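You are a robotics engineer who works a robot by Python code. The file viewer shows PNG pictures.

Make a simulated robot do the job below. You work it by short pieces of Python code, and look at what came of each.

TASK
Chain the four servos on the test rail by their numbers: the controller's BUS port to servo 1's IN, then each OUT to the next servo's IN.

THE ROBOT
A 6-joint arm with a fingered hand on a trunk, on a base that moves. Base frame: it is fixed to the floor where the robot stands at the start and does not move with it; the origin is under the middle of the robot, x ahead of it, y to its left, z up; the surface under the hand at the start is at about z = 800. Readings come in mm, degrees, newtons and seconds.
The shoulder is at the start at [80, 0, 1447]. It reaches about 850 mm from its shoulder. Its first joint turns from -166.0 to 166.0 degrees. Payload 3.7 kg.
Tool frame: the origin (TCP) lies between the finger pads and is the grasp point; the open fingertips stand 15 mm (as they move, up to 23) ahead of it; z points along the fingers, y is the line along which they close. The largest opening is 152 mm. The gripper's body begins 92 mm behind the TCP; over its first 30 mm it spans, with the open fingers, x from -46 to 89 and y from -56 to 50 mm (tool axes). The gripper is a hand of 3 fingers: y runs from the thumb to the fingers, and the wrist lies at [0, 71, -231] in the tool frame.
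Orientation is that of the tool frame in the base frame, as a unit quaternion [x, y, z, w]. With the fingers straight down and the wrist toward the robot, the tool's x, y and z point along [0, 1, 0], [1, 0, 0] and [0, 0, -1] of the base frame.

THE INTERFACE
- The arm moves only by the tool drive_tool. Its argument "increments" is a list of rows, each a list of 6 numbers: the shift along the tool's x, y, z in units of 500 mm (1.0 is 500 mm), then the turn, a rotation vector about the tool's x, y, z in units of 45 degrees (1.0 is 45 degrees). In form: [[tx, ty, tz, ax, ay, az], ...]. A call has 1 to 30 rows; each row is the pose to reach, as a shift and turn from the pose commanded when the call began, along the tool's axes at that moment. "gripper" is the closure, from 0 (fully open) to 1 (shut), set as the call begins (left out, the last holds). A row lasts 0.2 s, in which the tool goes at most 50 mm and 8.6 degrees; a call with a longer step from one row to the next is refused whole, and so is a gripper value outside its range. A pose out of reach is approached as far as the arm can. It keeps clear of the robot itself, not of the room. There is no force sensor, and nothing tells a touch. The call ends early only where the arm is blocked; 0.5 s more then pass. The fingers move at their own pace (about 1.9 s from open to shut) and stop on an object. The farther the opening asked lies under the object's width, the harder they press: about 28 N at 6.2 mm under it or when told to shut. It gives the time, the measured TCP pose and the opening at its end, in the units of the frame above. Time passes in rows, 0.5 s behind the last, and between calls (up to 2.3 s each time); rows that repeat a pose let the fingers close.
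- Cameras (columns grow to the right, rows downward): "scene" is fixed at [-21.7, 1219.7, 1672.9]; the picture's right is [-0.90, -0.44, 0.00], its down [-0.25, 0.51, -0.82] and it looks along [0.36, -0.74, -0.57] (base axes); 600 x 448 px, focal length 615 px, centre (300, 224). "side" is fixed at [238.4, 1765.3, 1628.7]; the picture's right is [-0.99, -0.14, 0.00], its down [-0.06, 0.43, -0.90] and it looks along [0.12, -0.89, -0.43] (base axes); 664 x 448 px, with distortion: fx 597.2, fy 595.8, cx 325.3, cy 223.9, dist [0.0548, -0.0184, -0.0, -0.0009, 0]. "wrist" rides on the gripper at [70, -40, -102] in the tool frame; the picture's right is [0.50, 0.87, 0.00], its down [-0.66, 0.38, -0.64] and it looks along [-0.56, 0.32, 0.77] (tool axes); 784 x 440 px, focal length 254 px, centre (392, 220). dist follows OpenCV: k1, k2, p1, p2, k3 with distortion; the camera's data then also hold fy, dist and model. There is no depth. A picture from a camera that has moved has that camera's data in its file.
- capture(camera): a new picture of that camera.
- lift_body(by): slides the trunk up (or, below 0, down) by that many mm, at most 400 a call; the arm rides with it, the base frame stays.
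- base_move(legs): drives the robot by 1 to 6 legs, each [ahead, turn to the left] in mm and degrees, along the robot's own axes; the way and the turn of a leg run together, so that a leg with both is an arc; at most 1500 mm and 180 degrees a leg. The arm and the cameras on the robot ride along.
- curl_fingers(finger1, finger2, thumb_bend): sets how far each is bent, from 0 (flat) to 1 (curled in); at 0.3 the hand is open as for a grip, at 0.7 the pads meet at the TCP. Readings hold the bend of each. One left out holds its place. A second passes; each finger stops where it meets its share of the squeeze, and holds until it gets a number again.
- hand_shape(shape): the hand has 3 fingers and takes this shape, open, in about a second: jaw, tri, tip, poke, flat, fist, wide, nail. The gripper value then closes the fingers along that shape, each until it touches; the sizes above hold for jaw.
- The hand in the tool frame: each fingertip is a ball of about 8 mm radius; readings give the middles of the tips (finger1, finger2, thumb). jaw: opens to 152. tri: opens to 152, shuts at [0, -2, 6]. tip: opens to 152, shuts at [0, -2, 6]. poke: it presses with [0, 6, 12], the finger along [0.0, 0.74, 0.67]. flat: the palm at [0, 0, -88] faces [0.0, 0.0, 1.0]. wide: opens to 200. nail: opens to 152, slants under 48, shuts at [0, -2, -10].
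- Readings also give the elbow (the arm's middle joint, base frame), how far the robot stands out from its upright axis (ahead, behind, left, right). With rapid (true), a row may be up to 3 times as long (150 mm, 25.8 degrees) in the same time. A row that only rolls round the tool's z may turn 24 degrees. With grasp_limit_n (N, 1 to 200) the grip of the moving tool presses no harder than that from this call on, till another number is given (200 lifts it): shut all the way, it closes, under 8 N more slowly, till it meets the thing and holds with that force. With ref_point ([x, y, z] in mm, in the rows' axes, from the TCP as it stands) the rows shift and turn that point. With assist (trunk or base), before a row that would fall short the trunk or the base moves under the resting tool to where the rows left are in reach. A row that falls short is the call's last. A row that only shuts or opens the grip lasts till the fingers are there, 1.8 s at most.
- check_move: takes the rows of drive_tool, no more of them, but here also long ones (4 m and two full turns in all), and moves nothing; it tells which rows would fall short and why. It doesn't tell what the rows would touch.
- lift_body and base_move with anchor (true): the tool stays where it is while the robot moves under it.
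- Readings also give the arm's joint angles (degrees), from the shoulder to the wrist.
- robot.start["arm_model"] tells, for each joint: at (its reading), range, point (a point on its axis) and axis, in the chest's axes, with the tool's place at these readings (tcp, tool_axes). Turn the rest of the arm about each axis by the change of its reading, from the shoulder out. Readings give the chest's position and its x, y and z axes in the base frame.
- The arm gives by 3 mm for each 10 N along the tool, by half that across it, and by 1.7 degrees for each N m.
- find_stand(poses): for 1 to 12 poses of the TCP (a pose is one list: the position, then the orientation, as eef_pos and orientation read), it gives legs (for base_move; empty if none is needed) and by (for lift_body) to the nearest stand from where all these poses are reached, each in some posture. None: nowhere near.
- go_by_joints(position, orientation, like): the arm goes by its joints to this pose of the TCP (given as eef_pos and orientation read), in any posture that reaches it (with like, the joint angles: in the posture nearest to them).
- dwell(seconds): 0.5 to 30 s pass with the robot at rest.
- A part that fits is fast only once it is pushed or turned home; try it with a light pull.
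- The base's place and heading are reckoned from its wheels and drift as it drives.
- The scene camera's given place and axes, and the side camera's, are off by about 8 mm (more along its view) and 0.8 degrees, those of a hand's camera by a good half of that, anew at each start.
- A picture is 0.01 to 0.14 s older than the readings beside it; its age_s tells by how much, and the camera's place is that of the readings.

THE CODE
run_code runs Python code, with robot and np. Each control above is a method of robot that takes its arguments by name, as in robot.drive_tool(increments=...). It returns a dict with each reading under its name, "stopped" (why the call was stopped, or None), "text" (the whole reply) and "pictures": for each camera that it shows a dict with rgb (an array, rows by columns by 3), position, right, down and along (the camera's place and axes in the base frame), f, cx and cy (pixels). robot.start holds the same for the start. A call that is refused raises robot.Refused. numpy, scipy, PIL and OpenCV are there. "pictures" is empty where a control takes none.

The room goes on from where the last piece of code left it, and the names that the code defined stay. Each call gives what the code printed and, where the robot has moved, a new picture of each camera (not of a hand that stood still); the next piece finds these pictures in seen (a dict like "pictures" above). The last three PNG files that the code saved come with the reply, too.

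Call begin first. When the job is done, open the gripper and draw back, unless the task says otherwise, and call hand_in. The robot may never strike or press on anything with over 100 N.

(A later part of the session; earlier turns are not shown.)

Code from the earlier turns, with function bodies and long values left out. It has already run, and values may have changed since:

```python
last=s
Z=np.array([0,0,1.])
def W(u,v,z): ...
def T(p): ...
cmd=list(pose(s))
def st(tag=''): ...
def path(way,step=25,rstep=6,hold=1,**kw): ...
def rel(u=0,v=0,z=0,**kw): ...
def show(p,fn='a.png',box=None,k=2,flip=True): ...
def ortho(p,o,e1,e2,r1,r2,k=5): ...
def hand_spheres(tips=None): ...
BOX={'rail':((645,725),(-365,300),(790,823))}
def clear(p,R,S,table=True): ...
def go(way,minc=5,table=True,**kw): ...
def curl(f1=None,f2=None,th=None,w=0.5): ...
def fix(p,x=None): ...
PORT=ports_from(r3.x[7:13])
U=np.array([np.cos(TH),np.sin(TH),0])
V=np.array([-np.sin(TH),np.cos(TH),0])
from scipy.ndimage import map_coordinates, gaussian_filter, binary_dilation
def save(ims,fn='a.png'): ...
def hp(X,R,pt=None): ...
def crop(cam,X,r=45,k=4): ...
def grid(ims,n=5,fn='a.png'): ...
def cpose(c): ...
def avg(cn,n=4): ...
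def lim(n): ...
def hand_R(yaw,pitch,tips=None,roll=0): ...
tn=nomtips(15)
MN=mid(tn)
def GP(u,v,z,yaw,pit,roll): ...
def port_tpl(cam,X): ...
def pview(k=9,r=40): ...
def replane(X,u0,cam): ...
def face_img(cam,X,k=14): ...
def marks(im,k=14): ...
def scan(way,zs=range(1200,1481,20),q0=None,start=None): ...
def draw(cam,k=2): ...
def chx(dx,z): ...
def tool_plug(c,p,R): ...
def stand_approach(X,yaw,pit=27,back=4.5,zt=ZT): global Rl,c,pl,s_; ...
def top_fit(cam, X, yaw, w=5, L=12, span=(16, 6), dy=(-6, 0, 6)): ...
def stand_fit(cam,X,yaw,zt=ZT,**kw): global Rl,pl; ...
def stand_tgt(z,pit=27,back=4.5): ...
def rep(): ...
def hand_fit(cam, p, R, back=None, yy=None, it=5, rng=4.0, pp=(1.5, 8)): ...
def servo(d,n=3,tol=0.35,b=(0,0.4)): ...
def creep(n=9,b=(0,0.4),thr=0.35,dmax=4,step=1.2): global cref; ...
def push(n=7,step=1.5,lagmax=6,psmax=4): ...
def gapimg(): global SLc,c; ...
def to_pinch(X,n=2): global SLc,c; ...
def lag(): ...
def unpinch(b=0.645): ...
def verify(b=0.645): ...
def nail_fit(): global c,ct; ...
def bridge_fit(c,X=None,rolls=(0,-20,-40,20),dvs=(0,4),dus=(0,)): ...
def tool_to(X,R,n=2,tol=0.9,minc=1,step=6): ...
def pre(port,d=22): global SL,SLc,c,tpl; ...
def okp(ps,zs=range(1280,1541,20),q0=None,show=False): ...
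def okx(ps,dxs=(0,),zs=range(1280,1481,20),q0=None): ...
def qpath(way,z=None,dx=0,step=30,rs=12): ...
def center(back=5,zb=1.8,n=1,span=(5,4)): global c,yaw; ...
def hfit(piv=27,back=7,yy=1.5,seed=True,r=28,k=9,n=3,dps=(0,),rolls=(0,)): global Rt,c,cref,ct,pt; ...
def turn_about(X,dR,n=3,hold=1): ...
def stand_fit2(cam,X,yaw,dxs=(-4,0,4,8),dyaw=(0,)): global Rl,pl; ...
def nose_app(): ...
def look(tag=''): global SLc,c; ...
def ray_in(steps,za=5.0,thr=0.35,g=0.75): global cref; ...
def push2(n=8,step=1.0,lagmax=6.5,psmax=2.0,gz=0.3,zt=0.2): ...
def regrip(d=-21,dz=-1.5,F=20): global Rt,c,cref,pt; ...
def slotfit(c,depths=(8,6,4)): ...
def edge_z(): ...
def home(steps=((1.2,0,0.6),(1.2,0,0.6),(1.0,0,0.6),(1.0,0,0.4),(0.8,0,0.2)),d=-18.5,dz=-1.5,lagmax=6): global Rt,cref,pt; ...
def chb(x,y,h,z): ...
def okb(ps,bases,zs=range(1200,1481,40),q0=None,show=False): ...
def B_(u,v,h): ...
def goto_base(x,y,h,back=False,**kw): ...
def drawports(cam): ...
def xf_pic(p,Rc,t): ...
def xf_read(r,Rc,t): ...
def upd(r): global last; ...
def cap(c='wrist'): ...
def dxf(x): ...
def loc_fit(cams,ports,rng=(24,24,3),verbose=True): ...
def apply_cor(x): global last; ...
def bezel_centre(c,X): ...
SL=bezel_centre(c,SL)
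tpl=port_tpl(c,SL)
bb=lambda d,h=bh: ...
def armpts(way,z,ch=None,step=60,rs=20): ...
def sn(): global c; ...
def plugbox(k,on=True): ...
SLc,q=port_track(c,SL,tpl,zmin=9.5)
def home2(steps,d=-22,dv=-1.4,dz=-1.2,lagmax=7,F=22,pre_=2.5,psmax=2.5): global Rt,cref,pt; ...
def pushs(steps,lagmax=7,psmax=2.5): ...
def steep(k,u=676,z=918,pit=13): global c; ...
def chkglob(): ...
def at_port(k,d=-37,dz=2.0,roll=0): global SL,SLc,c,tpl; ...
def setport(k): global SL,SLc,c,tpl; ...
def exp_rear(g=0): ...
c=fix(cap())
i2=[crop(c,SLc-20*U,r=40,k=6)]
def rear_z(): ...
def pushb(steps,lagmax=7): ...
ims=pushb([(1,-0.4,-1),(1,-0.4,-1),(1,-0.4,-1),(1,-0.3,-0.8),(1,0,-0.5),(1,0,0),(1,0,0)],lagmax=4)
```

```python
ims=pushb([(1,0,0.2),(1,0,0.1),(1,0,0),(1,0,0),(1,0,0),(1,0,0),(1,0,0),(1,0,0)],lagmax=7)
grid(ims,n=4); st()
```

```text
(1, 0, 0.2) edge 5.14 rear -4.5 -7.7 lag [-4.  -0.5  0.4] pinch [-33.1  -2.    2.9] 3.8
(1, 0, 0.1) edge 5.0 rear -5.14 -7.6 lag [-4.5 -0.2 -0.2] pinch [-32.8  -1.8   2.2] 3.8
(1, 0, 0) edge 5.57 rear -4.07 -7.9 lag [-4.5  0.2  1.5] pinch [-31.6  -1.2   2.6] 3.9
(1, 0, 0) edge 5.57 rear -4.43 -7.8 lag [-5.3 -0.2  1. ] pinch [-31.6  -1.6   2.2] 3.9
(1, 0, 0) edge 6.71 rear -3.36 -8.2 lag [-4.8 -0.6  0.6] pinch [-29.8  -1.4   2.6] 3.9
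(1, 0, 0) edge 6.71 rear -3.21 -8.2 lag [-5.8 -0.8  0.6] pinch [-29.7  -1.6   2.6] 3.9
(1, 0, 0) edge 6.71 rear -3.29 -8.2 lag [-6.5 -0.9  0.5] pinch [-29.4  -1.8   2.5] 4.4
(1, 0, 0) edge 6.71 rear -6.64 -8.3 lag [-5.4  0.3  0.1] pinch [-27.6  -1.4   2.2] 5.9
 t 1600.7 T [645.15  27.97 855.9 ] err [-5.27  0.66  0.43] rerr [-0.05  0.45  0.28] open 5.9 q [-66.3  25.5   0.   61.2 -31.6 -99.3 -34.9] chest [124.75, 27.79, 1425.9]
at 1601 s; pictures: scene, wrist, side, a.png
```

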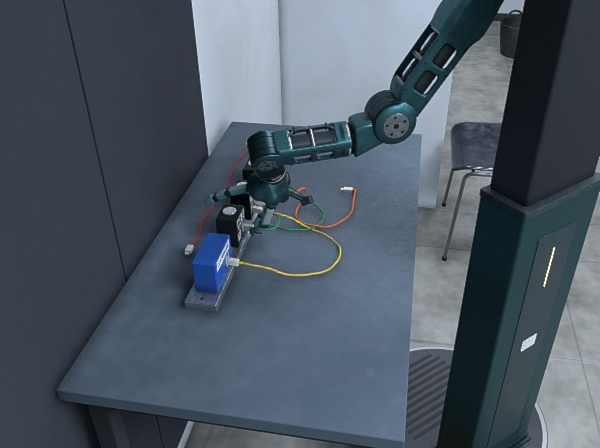

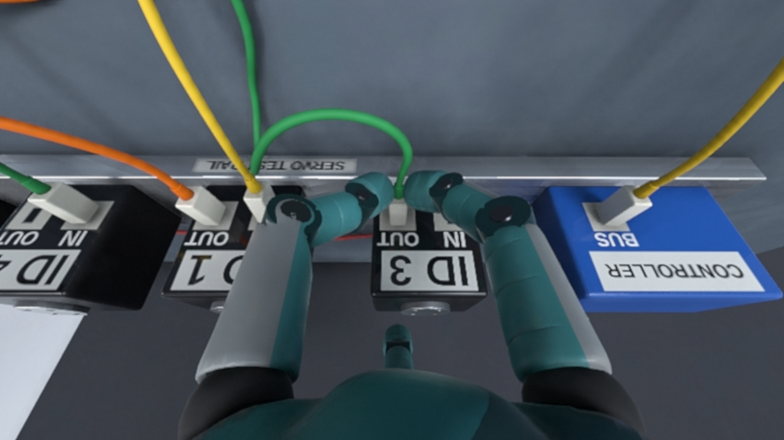

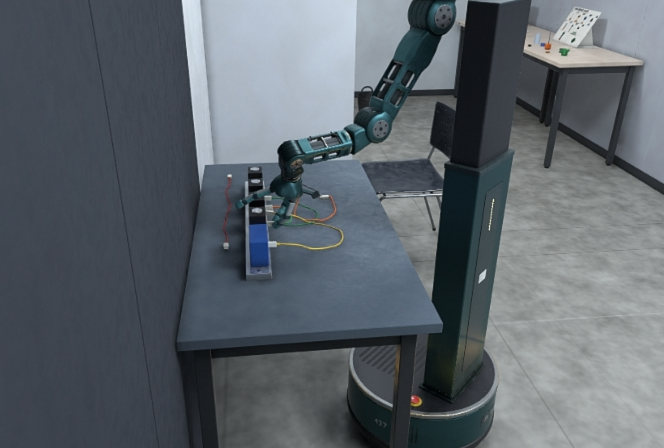

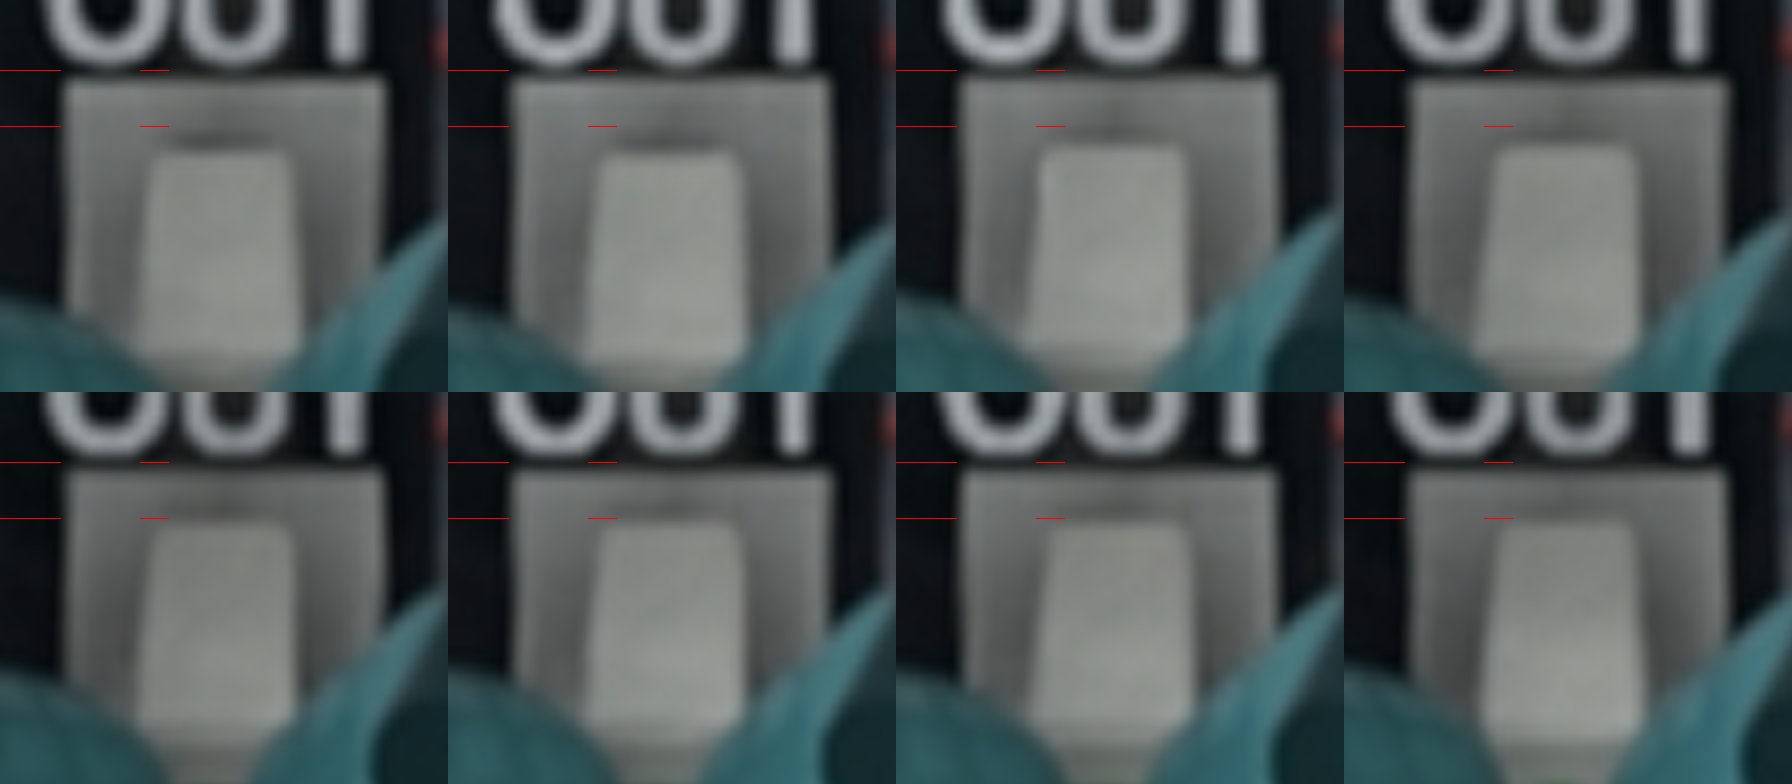

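```python
def release():
    L=lag()[0]; rel(min(0,L+1.5),hold=2); unpinch(0.654); im=gapimg(); print('released',edge_z(),rear_z(),exp_rear(),lag())
    rel(-3,0,8,step=4,hold=0); rel(0,0,22,step=8,hold=1); return im
ims=[release()]
i1=at_port('1in'); setport('1in'); ims.append(gapimg()); print(edge_z(),rear_z(),exp_rear())
grid(ims,n=4); show(c,'b.png',box=(300,110,500,260),k=6)
```

```text
bend [0.66, 0.04, 0.66] tips [[14.6, 8.3, 7.0], [-97.8, 56.9, -12.3], [-0.4, -15.9, 6.4]]
bend [0.65, 0.04, 0.65] tips [[16.2, 8.1, 6.1], [-97.8, 56.9, -12.3], [-0.2, -17.5, 6.2]]
released 6.86 -7.5 -8.4 [0.8 0.1 0.7]
bezel 11.142857142857142 -11.714285714285715 10.785714285714285
[667.8 -53.  845.5]
5.21 -5.79 -9.7
at 1610 s; pictures: scene, wrist, side, a.png, b.png
```

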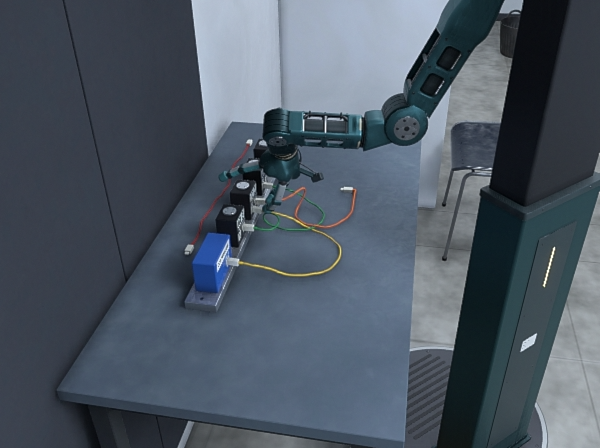

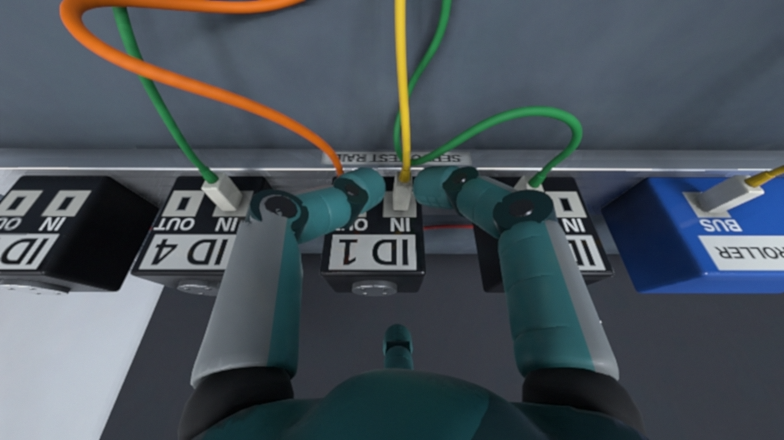

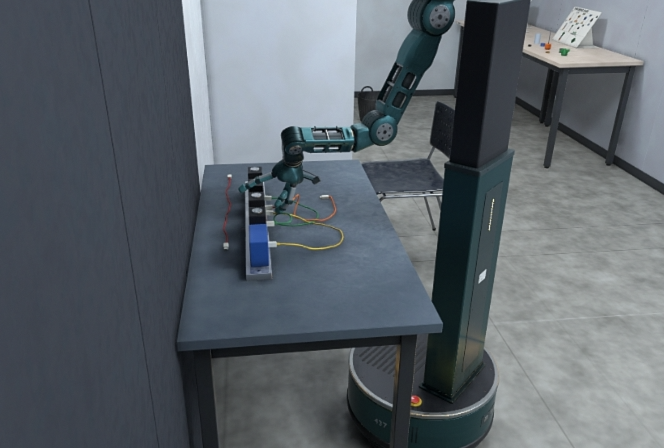

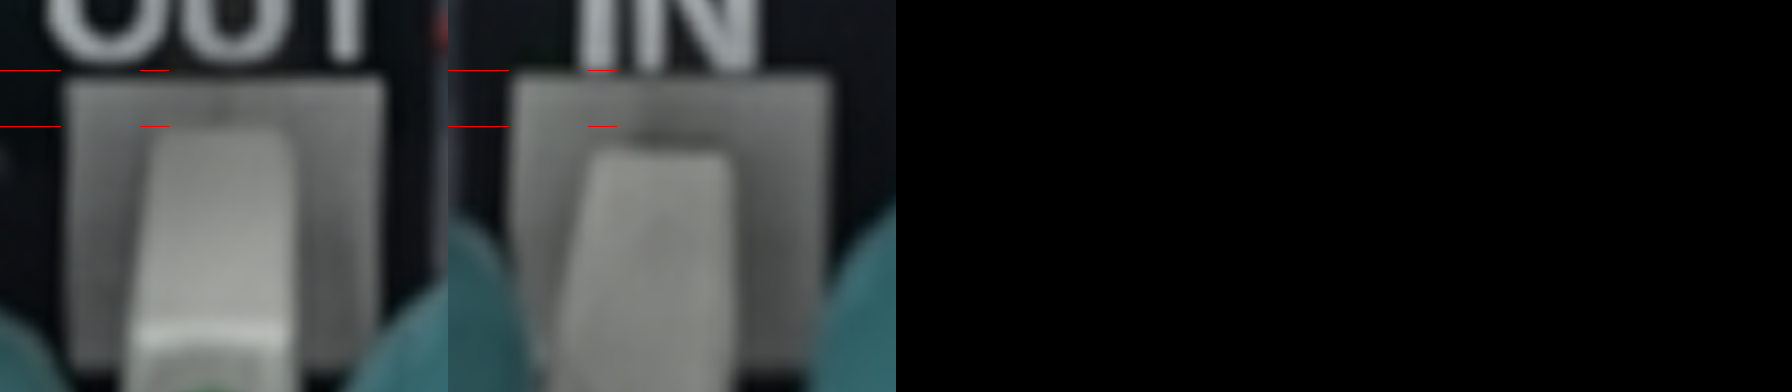

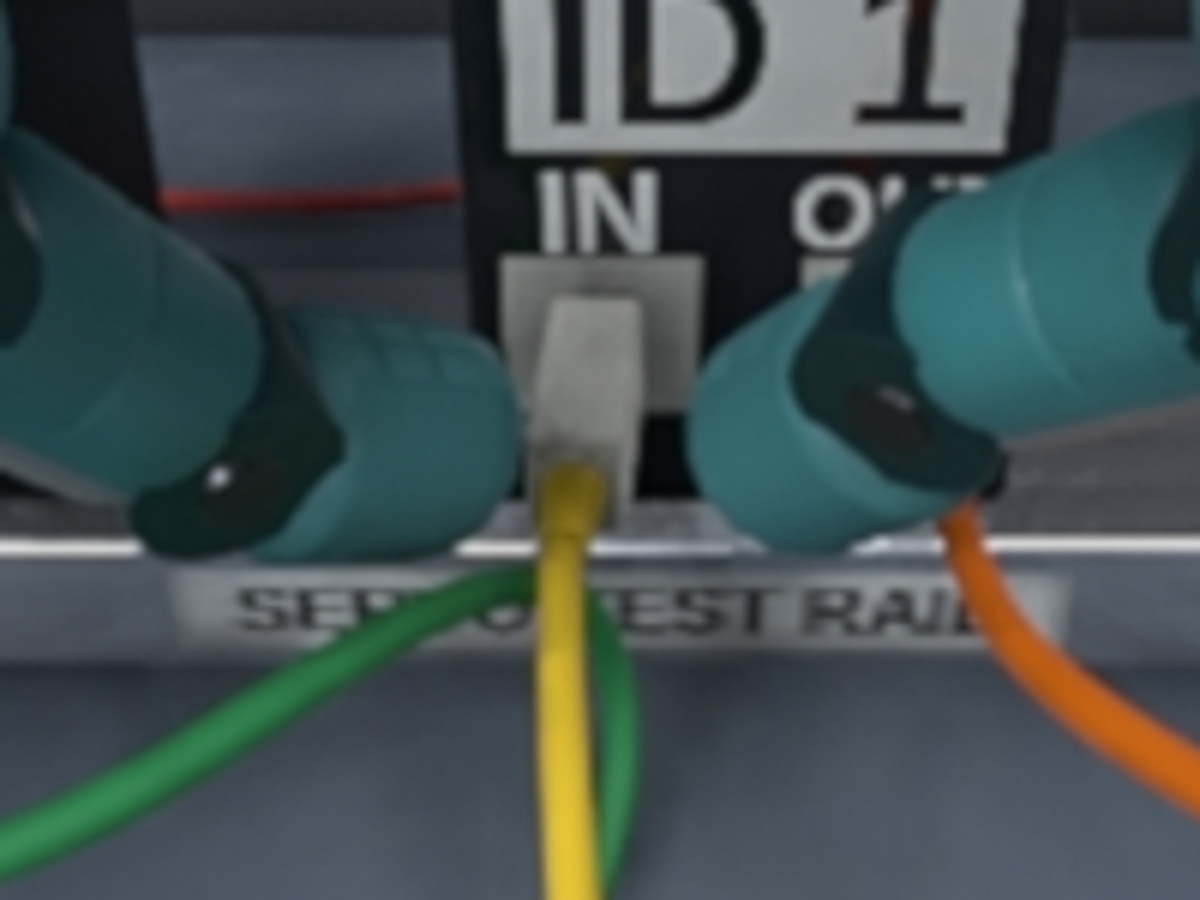

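```python
plugbox('1in',False)
BOX['p1out']=((643.5,668),BOX['p1out'][1],(838,852))
tcl=[[10.1,5.6,6.9],[-97.8,56.9,-12.3],[0.2,-10.1,5.9]]; top=[[14.1,7.9,5.9],[-97.8,56.9,-12.3],[0.4,-15.8,6.2]]
for ro in (0,-6,-10,-14):
    print(ro,[clear(*hp(SLc+W(d,dv,2.5),hand_R(0,22,tn,ro),MN),hand_spheres(t)) for d,dv,t in ((-36.5,0.5,top),(-29,-1.5,tcl))])
```

```text
0 [(0.8686711808228456, 'c1out'), (3.7028712329442506, 'c1out')]
-6 [(3.3072247433537587, 'c1out'), (5.7541566943207485, 'c1out')]
-10 [(5.008851460748716, 'c1out'), (7.176554350989541, 'c1out')]
-14 [(6.74109080748034, 'c1out'), (8.05159100641865, 'p1out')]
at 1610 s; pictures: none, as the robot has not moved
```

```python
def boot_grip(dv=-1.2,dz=2.5,roll=0,d=-37):
    global c
    curl(0.66,None,0.66,w=0)
    ph,Rh=cpose(c); X=ph+Rh@MN; p,R=hp(X,hand_R(0,22,tn,roll),MN); path([(p+(cmd[0]-ph),R)],step=4,rstep=3,hold=1)
    to_pinch(W(d,dv,dz),n=2); c=fix(cap()); i2=[crop(c,SLc-20*U,r=40,k=6)]
    lim(6); curl(0.71,None,0.69,w=0); gapimg(); i2.append(crop(c,SLc-20*U,r=40,k=6)); print(edge_z(),rear_z(),exp_rear(),last['opening'],lag()); return i2
i2=boot_grip(dv=1.0,dz=3.0,roll=-6); save(i2,'b.png')
ims=pushb([(1,-0.6,0),(1,-0.6,0),(1,-0.5,0),(1,-0.3,0),(1,0,0),(1,0,0)],lagmax=4)
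grid(ims,n=4)
```

```text
bend [0.66, 0.04, 0.66] tips [[14.0, 8.6, 6.1], [-97.8, 56.9, -12.3], [-0.6, -15.5, 6.0]]
to_pinch [ -1.5   2.9 -13.2] 0.13
to_pinch [-1.4 -1.1  1.1] 0.13
bend [0.7, 0.04, 0.7] tips [[8.2, 4.6, 6.1], [-97.8, 56.9, -12.3], [-0.2, -10.7, 6.5]]
5.71 -0.07 -6.9 1.6 [0.  1.2 1.3]
(1, -0.6, 0) edge 5.64 rear -0.07 -6.8 lag [-0.5 -0.4  1.3] pinch [-38.8  -0.3   2.9] 0.0
(1, -0.6, 0) edge 5.64 rear -0.07 -7.1 lag [-0.5  0.2  2.3] pinch [-38.9  -1.    4.5] 0.0
(1, -0.5, 0) edge 5.57 rear -0.07 -7.0 lag [-0.4  0.5  1.3] pinch [-37.4  -0.7   3.2] 0.0
(1, -0.3, 0) edge 5.57 rear -0.07 -7.3 lag [-0.3  0.4  2.9] pinch [-36.3  -1.3   4.3] 0.0
(1, 0, 0) edge 5.64 rear -0.07 -7.4 lag [-0.1  0.6  1.7] pinch [-34.8  -1.    3.8] 0.0
(1, 0, 0) edge 5.57 rear -0.07 -7.5 lag [-1.   0.5  2.3] pinch [-34.6  -1.9   3.8] 0.0
at 1621 s; pictures: scene, wrist, side, b.png, a.png
```

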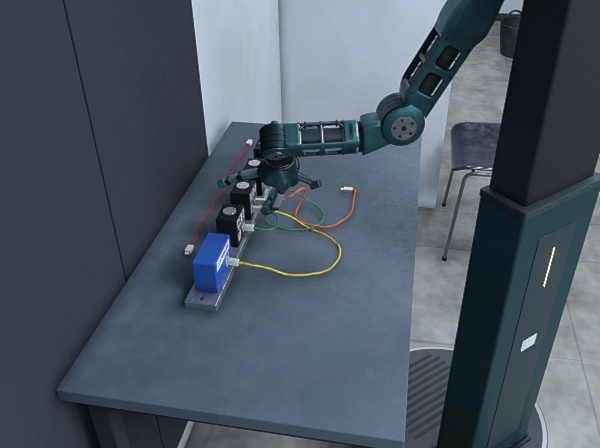

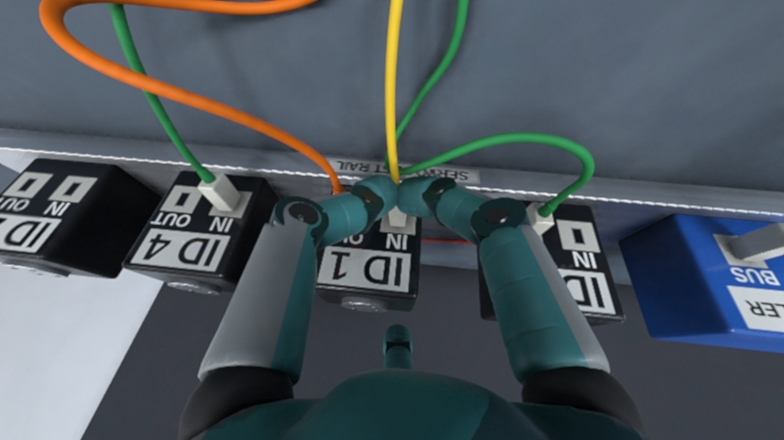

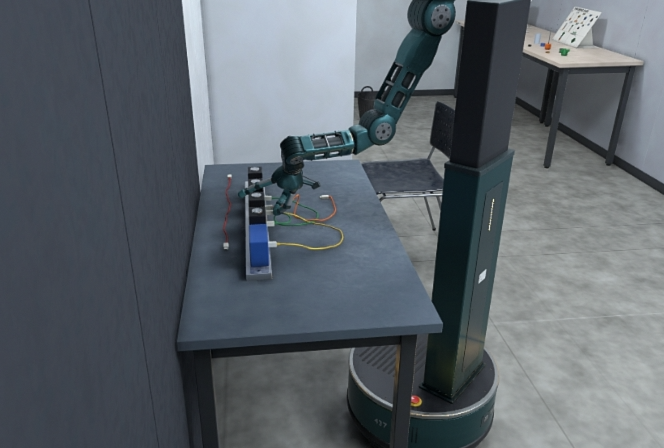

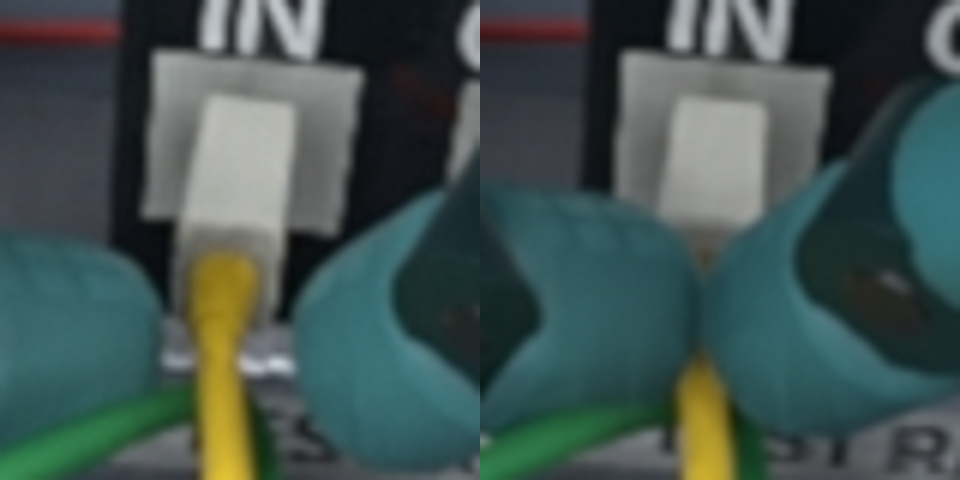

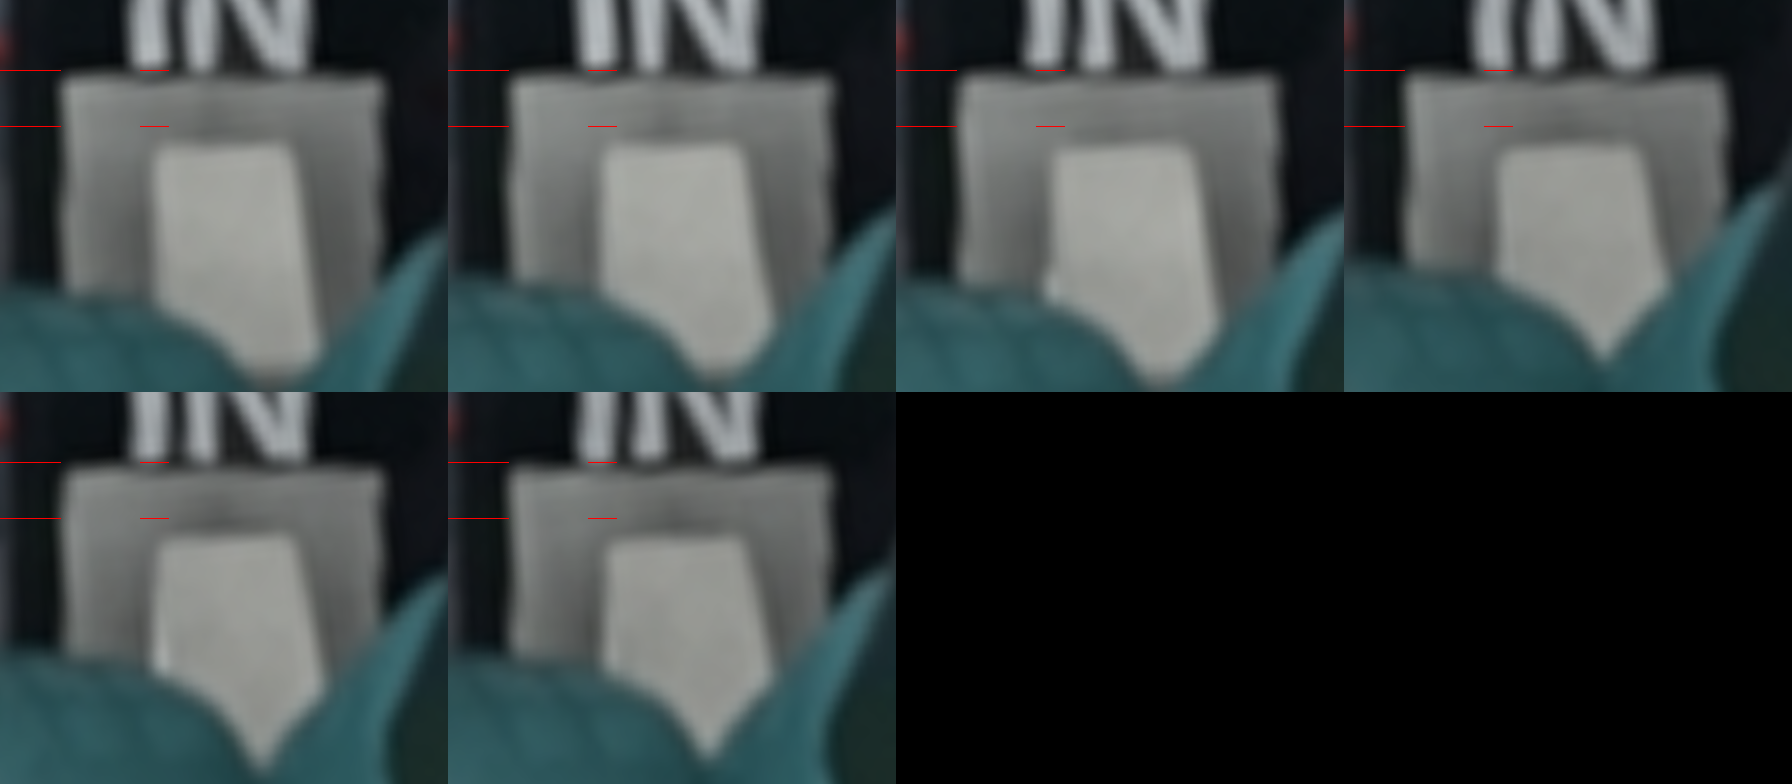

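```python
rel(-1.5,hold=1); lim(200); curl(0.66,None,0.66,w=0)
i2=boot_grip(dv=-0.5,dz=0.3,roll=-6,d=-35.5); save(i2,'b.png')
```

```text
bend [0.66, 0.04, 0.66] tips [[13.8, 7.8, 5.7], [-97.8, 56.9, -12.3], [0.0, -16.2, 5.9]]
bend [0.66, 0.04, 0.66] tips [[13.8, 7.8, 5.7], [-97.8, 56.9, -12.3], [0.0, -16.2, 5.9]]
to_pinch [-1.5  1.1 -2.2] 0.13
to_pinch [ 0.3 -0.1 -0. ] 0.14
bend [0.69, 0.04, 0.7] tips [[9.1, 5.8, 7.3], [-97.8, 56.9, -12.3], [-0.4, -9.8, 6.6]]
5.57 -1.29 -6.6 2.6 [ 0.  -1.   1.5]
at 1627 s; pictures: scene, wrist, side, b.png
```

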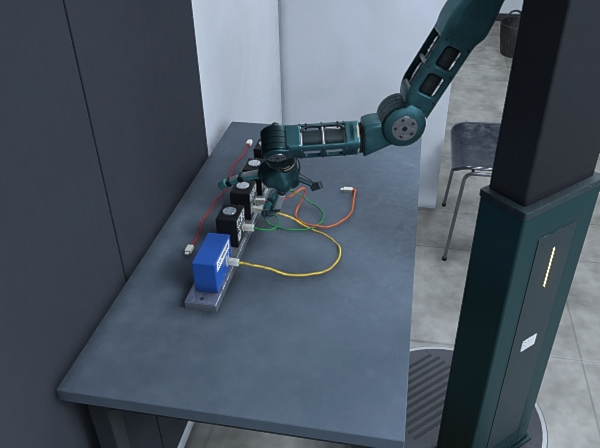

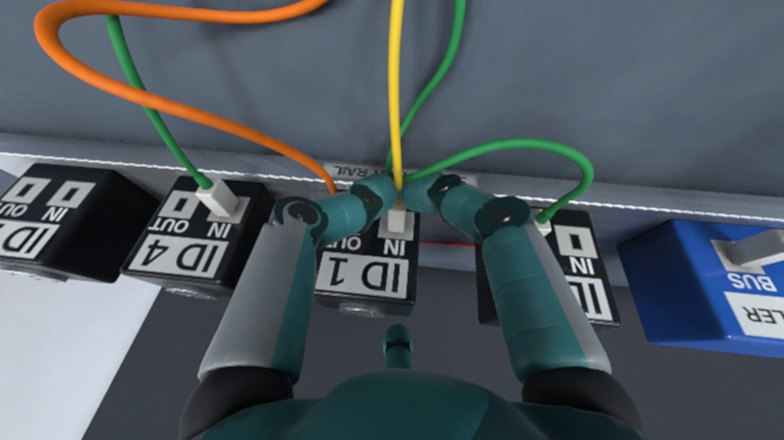

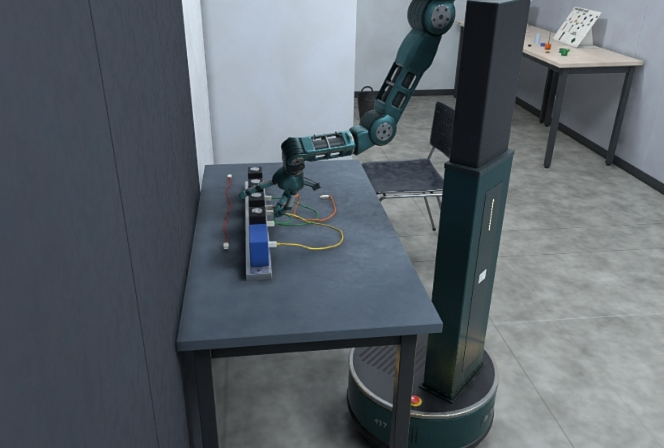

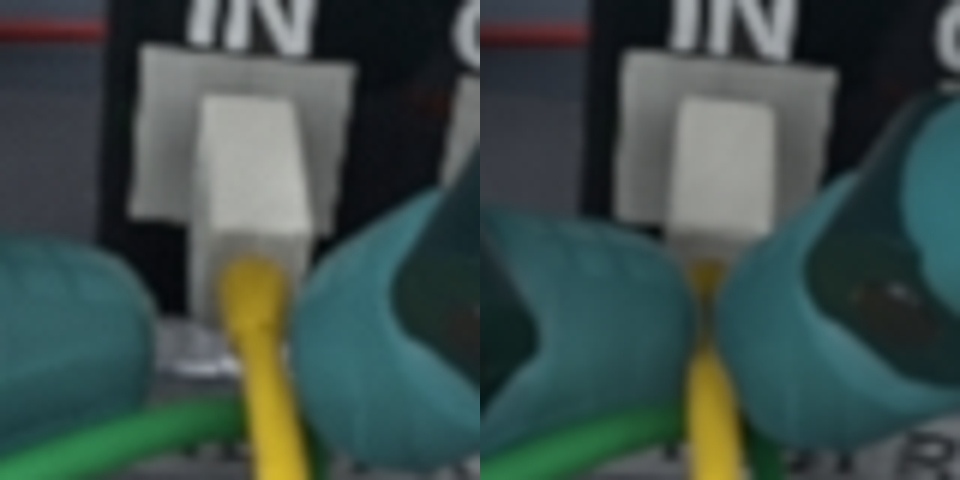

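```python
def rear_z():
    g=ortho(c,SLc,-V,-Z,(-16,16),(-16,24),k=14).astype(float).min(2); pr=gaussian_filter(g[:,int(14.5*14):int(17.5*14)].mean(1),3); z=16-np.arange(len(pr))/14
    d=-np.gradient(pr); 
    rgb=ortho(c,SLc,-V,-Z,(-16,16),(-16,24),k=14).astype(float)[:,int(14.5*14):int(17.5*14)].mean(1); sat=(rgb.max(1)-rgb.min(1))/rgb.max(1)
    i=np.nonzero((sat>0.25)&(z<0))[0]; zb=z[i[0]] if len(i) else -24
    m=(z<1)&(z>max(-18,zb+1.2)); return round(z[m][np.argmax(d[m])],2)
ims=pushb([(1,0,0.8),(1,0,0.8),(1,0,0.6),(1,0,0.3),(1,0,0),(1,0,0),(1,0,0),(1,0,0)],lagmax=5)
grid(ims,n=4)
```

```text
(1, 0, 0.8) edge 6.07 rear -9.64 -6.9 lag [-0.6  0.2  1. ] pinch [-36.8  -0.6   1.9] 2.6
(1, 0, 0.8) edge 6.14 rear -9.14 -7.1 lag [-0.8  0.3  0.5] pinch [-36.   -0.6   2.6] 2.6
(1, 0, 0.6) edge 6.21 rear -9.36 -7.1 lag [-1.3  0.5  0. ] pinch [-35.6  -0.3   2.8] 2.7
(1, 0, 0.3) edge 6.0 rear -9.14 -7.4 lag [-0.4 -0.7  0.2] pinch [-32.7  -0.7   2.4] 1.6
(1, 0, 0) edge 5.93 rear -9.14 -7.5 lag [-1.  -0.5  0.2] pinch [-32.2  -0.5   2.3] 1.6
(1, 0, 0) edge 5.64 rear -10.21 -7.5 lag [-2.5 -0.1  1.1] pinch [-33.1  -1.4   2.9] 0.9
(1, 0, 0) edge 5.64 rear -9.93 -7.6 lag [-3.5  0.1  0.3] pinch [-33.3  -1.    2.9] 0.8
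(1, 0, 0) edge 5.64 rear -10.0 -7.6 lag [-4.4  0.2  0.2] pinch [-33.2  -0.8   2.8] 0.8
at 1633 s; pictures: scene, wrist, side, a.png
```

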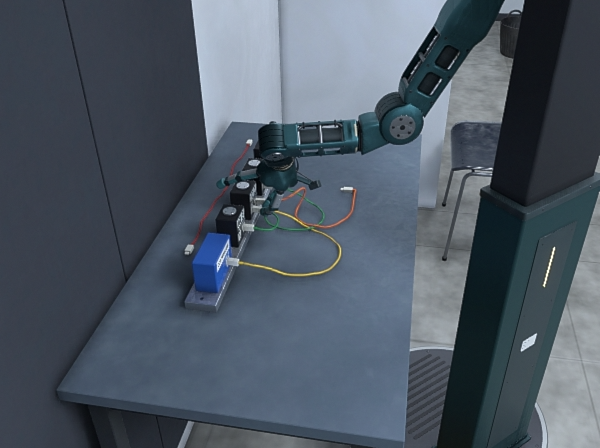

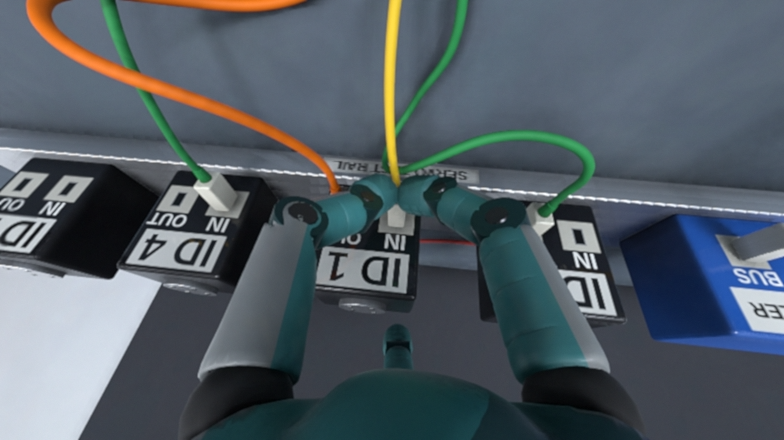

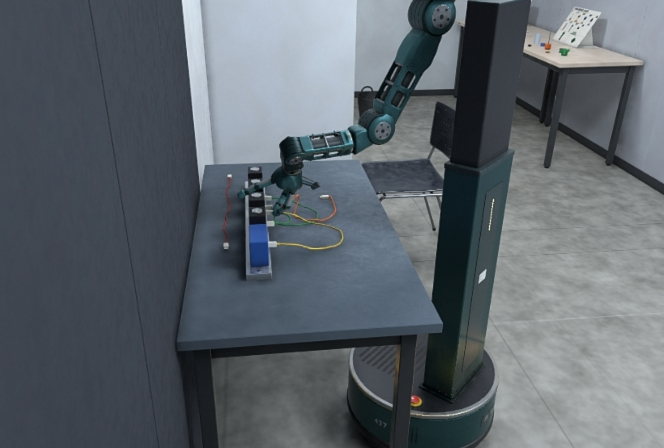

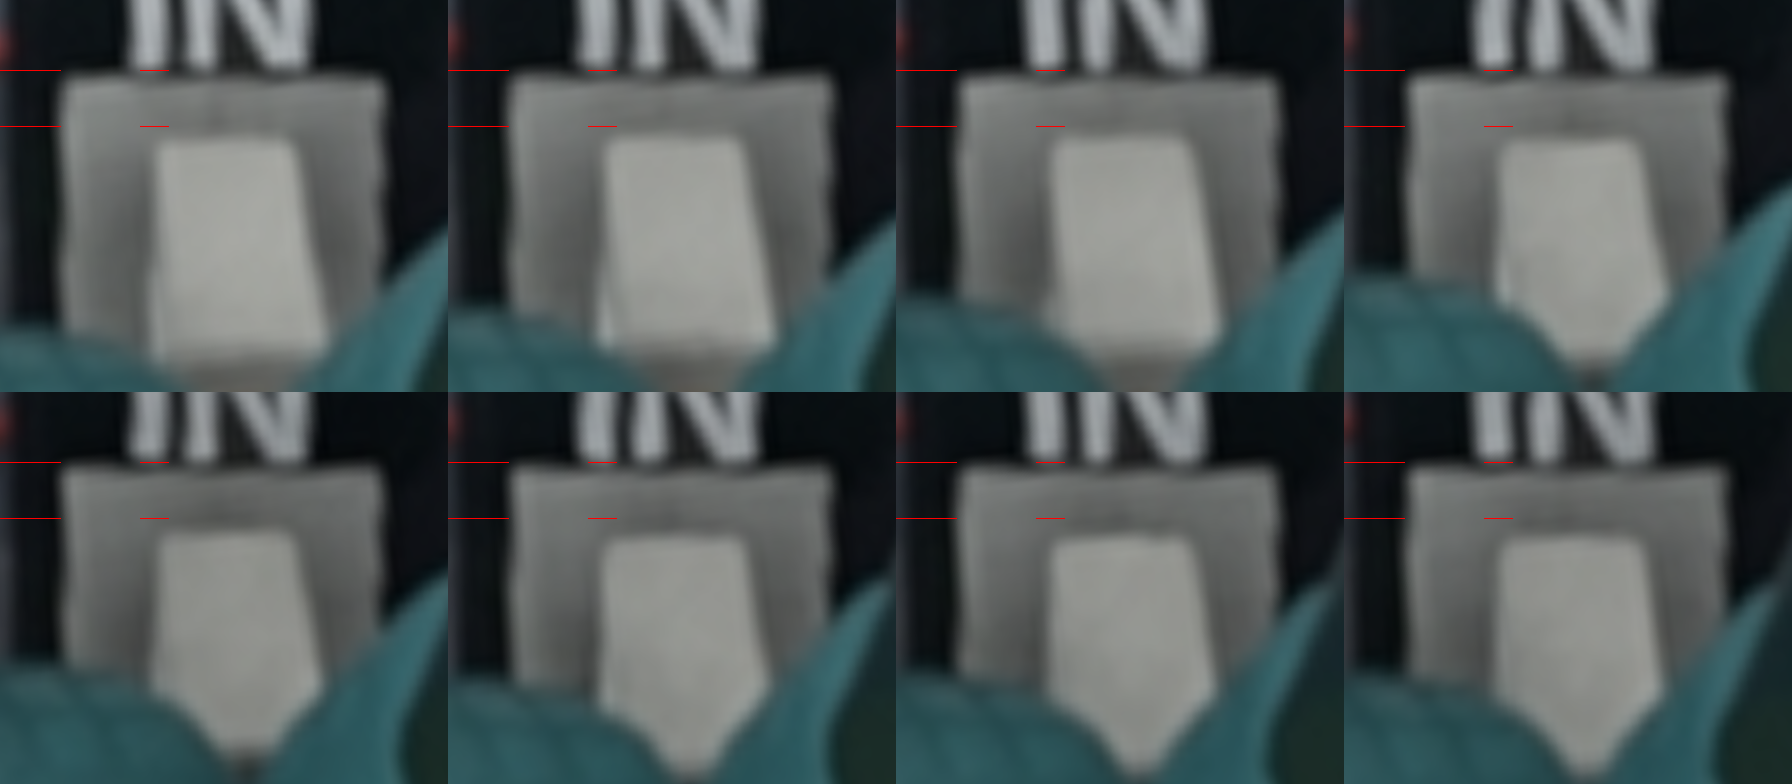

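```python
ims=pushb([(0.7,0.2,0.5),(0.7,0.2,0.5),(0.8,0,0.2),(0.8,0,0),(0.8,0,0),(0.8,0,0)],lagmax=7)
grid(ims,n=4)
```

```text
(0.7, 0.2, 0.5) edge 6.43 rear -8.07 -8.0 lag [-3.7 -0.9  1.7] pinch [-32.   -0.3   4.4] 2.2
(0.7, 0.2, 0.5) edge 6.57 rear -8.57 -8.2 lag [-4.  -0.8  1.4] pinch [-31.6  -0.1   4.6] 2.1
(0.8, 0, 0.2) edge 6.57 rear -8.43 -8.2 lag [-4.9 -0.9  1.3] pinch [-31.7  -0.2   4.7] 1.7
(0.8, 0, 0) edge 6.93 rear -7.43 -8.5 lag [-4.3 -0.   1.3] pinch [-30.5  -0.4   5.2] 1.8
(0.8, 0, 0) edge 6.86 rear -7.5 -8.5 lag [-4.9 -0.1  1.3] pinch [-30.4  -0.5   5.2] 1.9
(0.8, 0, 0) edge 6.86 rear -8.36 -8.5 lag [-5.5 -0.   0.9] pinch [-30.1  -0.5   4.8] 1.9
at 1638 s; pictures: scene, wrist, side, a.png
```

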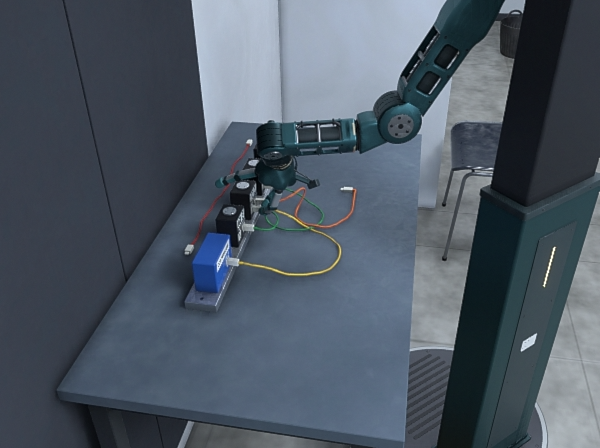

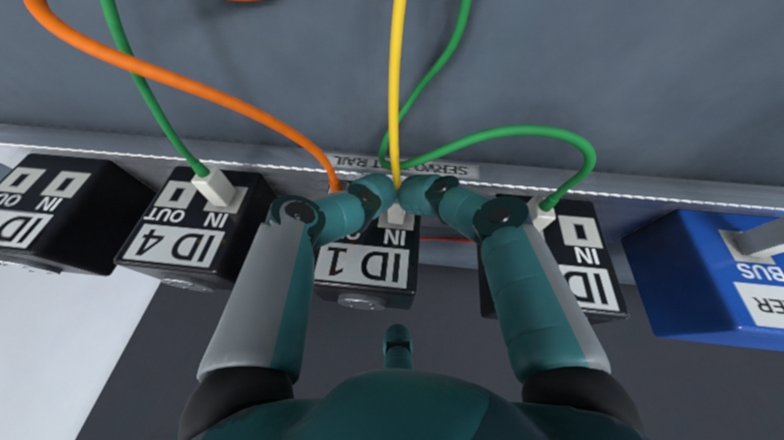

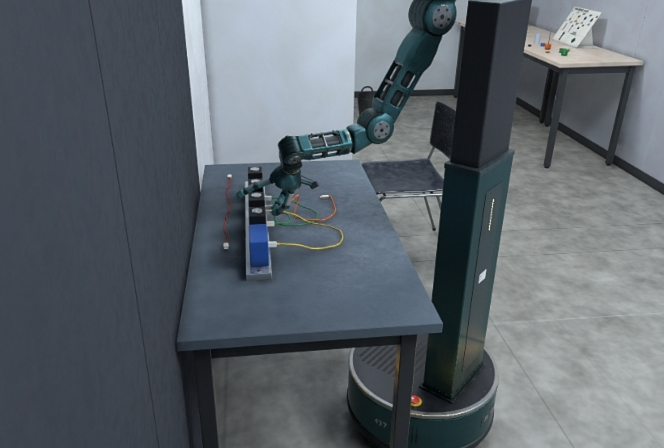

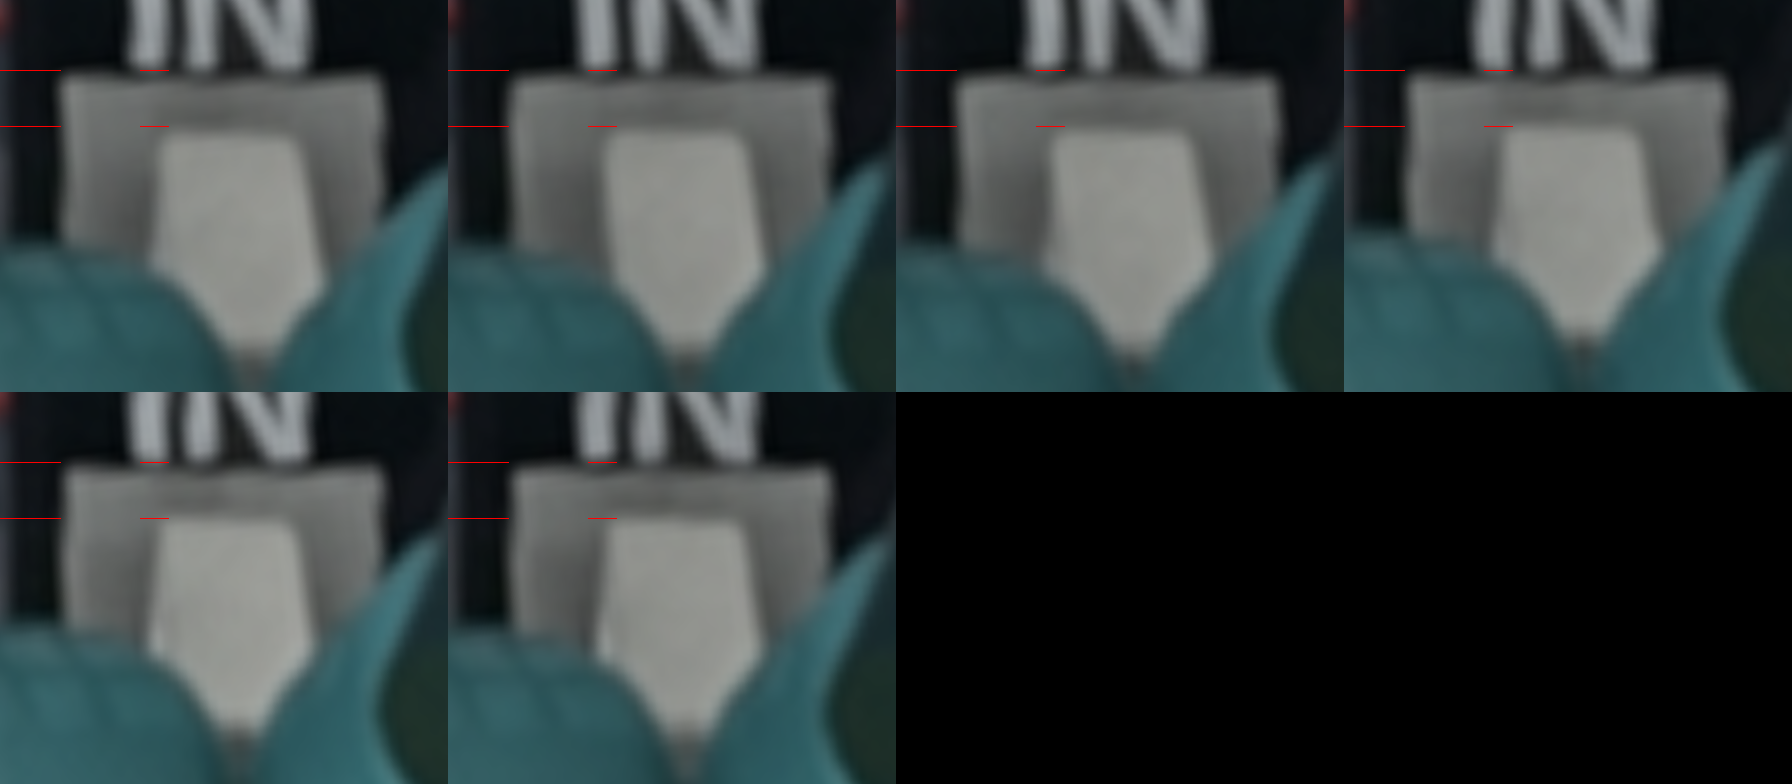

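```python
ims=pushb([(0.8,0,-0.3),(0.7,0,-0.2)],lagmax=7)
ims.append(release()); plugbox('1in')
go([GP(632,-110,900,0,22,0)],step=12)
plugbox('4in',False)
i1=at_port('4in'); setport('4in'); ims.append(gapimg()); print(edge_z(),rear_z(),exp_rear())
grid(ims,n=4); show(c,'b.png',box=(300,110,500,260),k=6)
```

```text
(0.8, 0, -0.3) edge 6.86 rear -8.36 -8.5 lag [-6.4 -0.   1.2] pinch [-30.2  -0.5   4.9] 1.9
(0.7, 0, -0.2) edge 6.86 rear -8.21 -8.6 lag [-6.7 -0.5  2.4] pinch [-29.9  -0.5   5. ] 3.4
bend [0.66, 0.04, 0.66] tips [[13.1, 7.9, 6.0], [-97.8, 56.9, -12.3], [0.5, -16.6, 6.7]]
bend [0.65, 0.04, 0.65] tips [[16.0, 9.1, 5.9], [-97.8, 56.9, -12.3], [0.7, -17.7, 5.9]]
released 6.79 -8.79 -8.7 [1.5 0.2 2.2]
bezel 11.928571428571429 -10.928571428571427 9.642857142857142
[ 667.8 -167.2  844.4]
6.0 -12.86 -9.7
at 1650 s; pictures: scene, wrist, side, a.png, b.png
```

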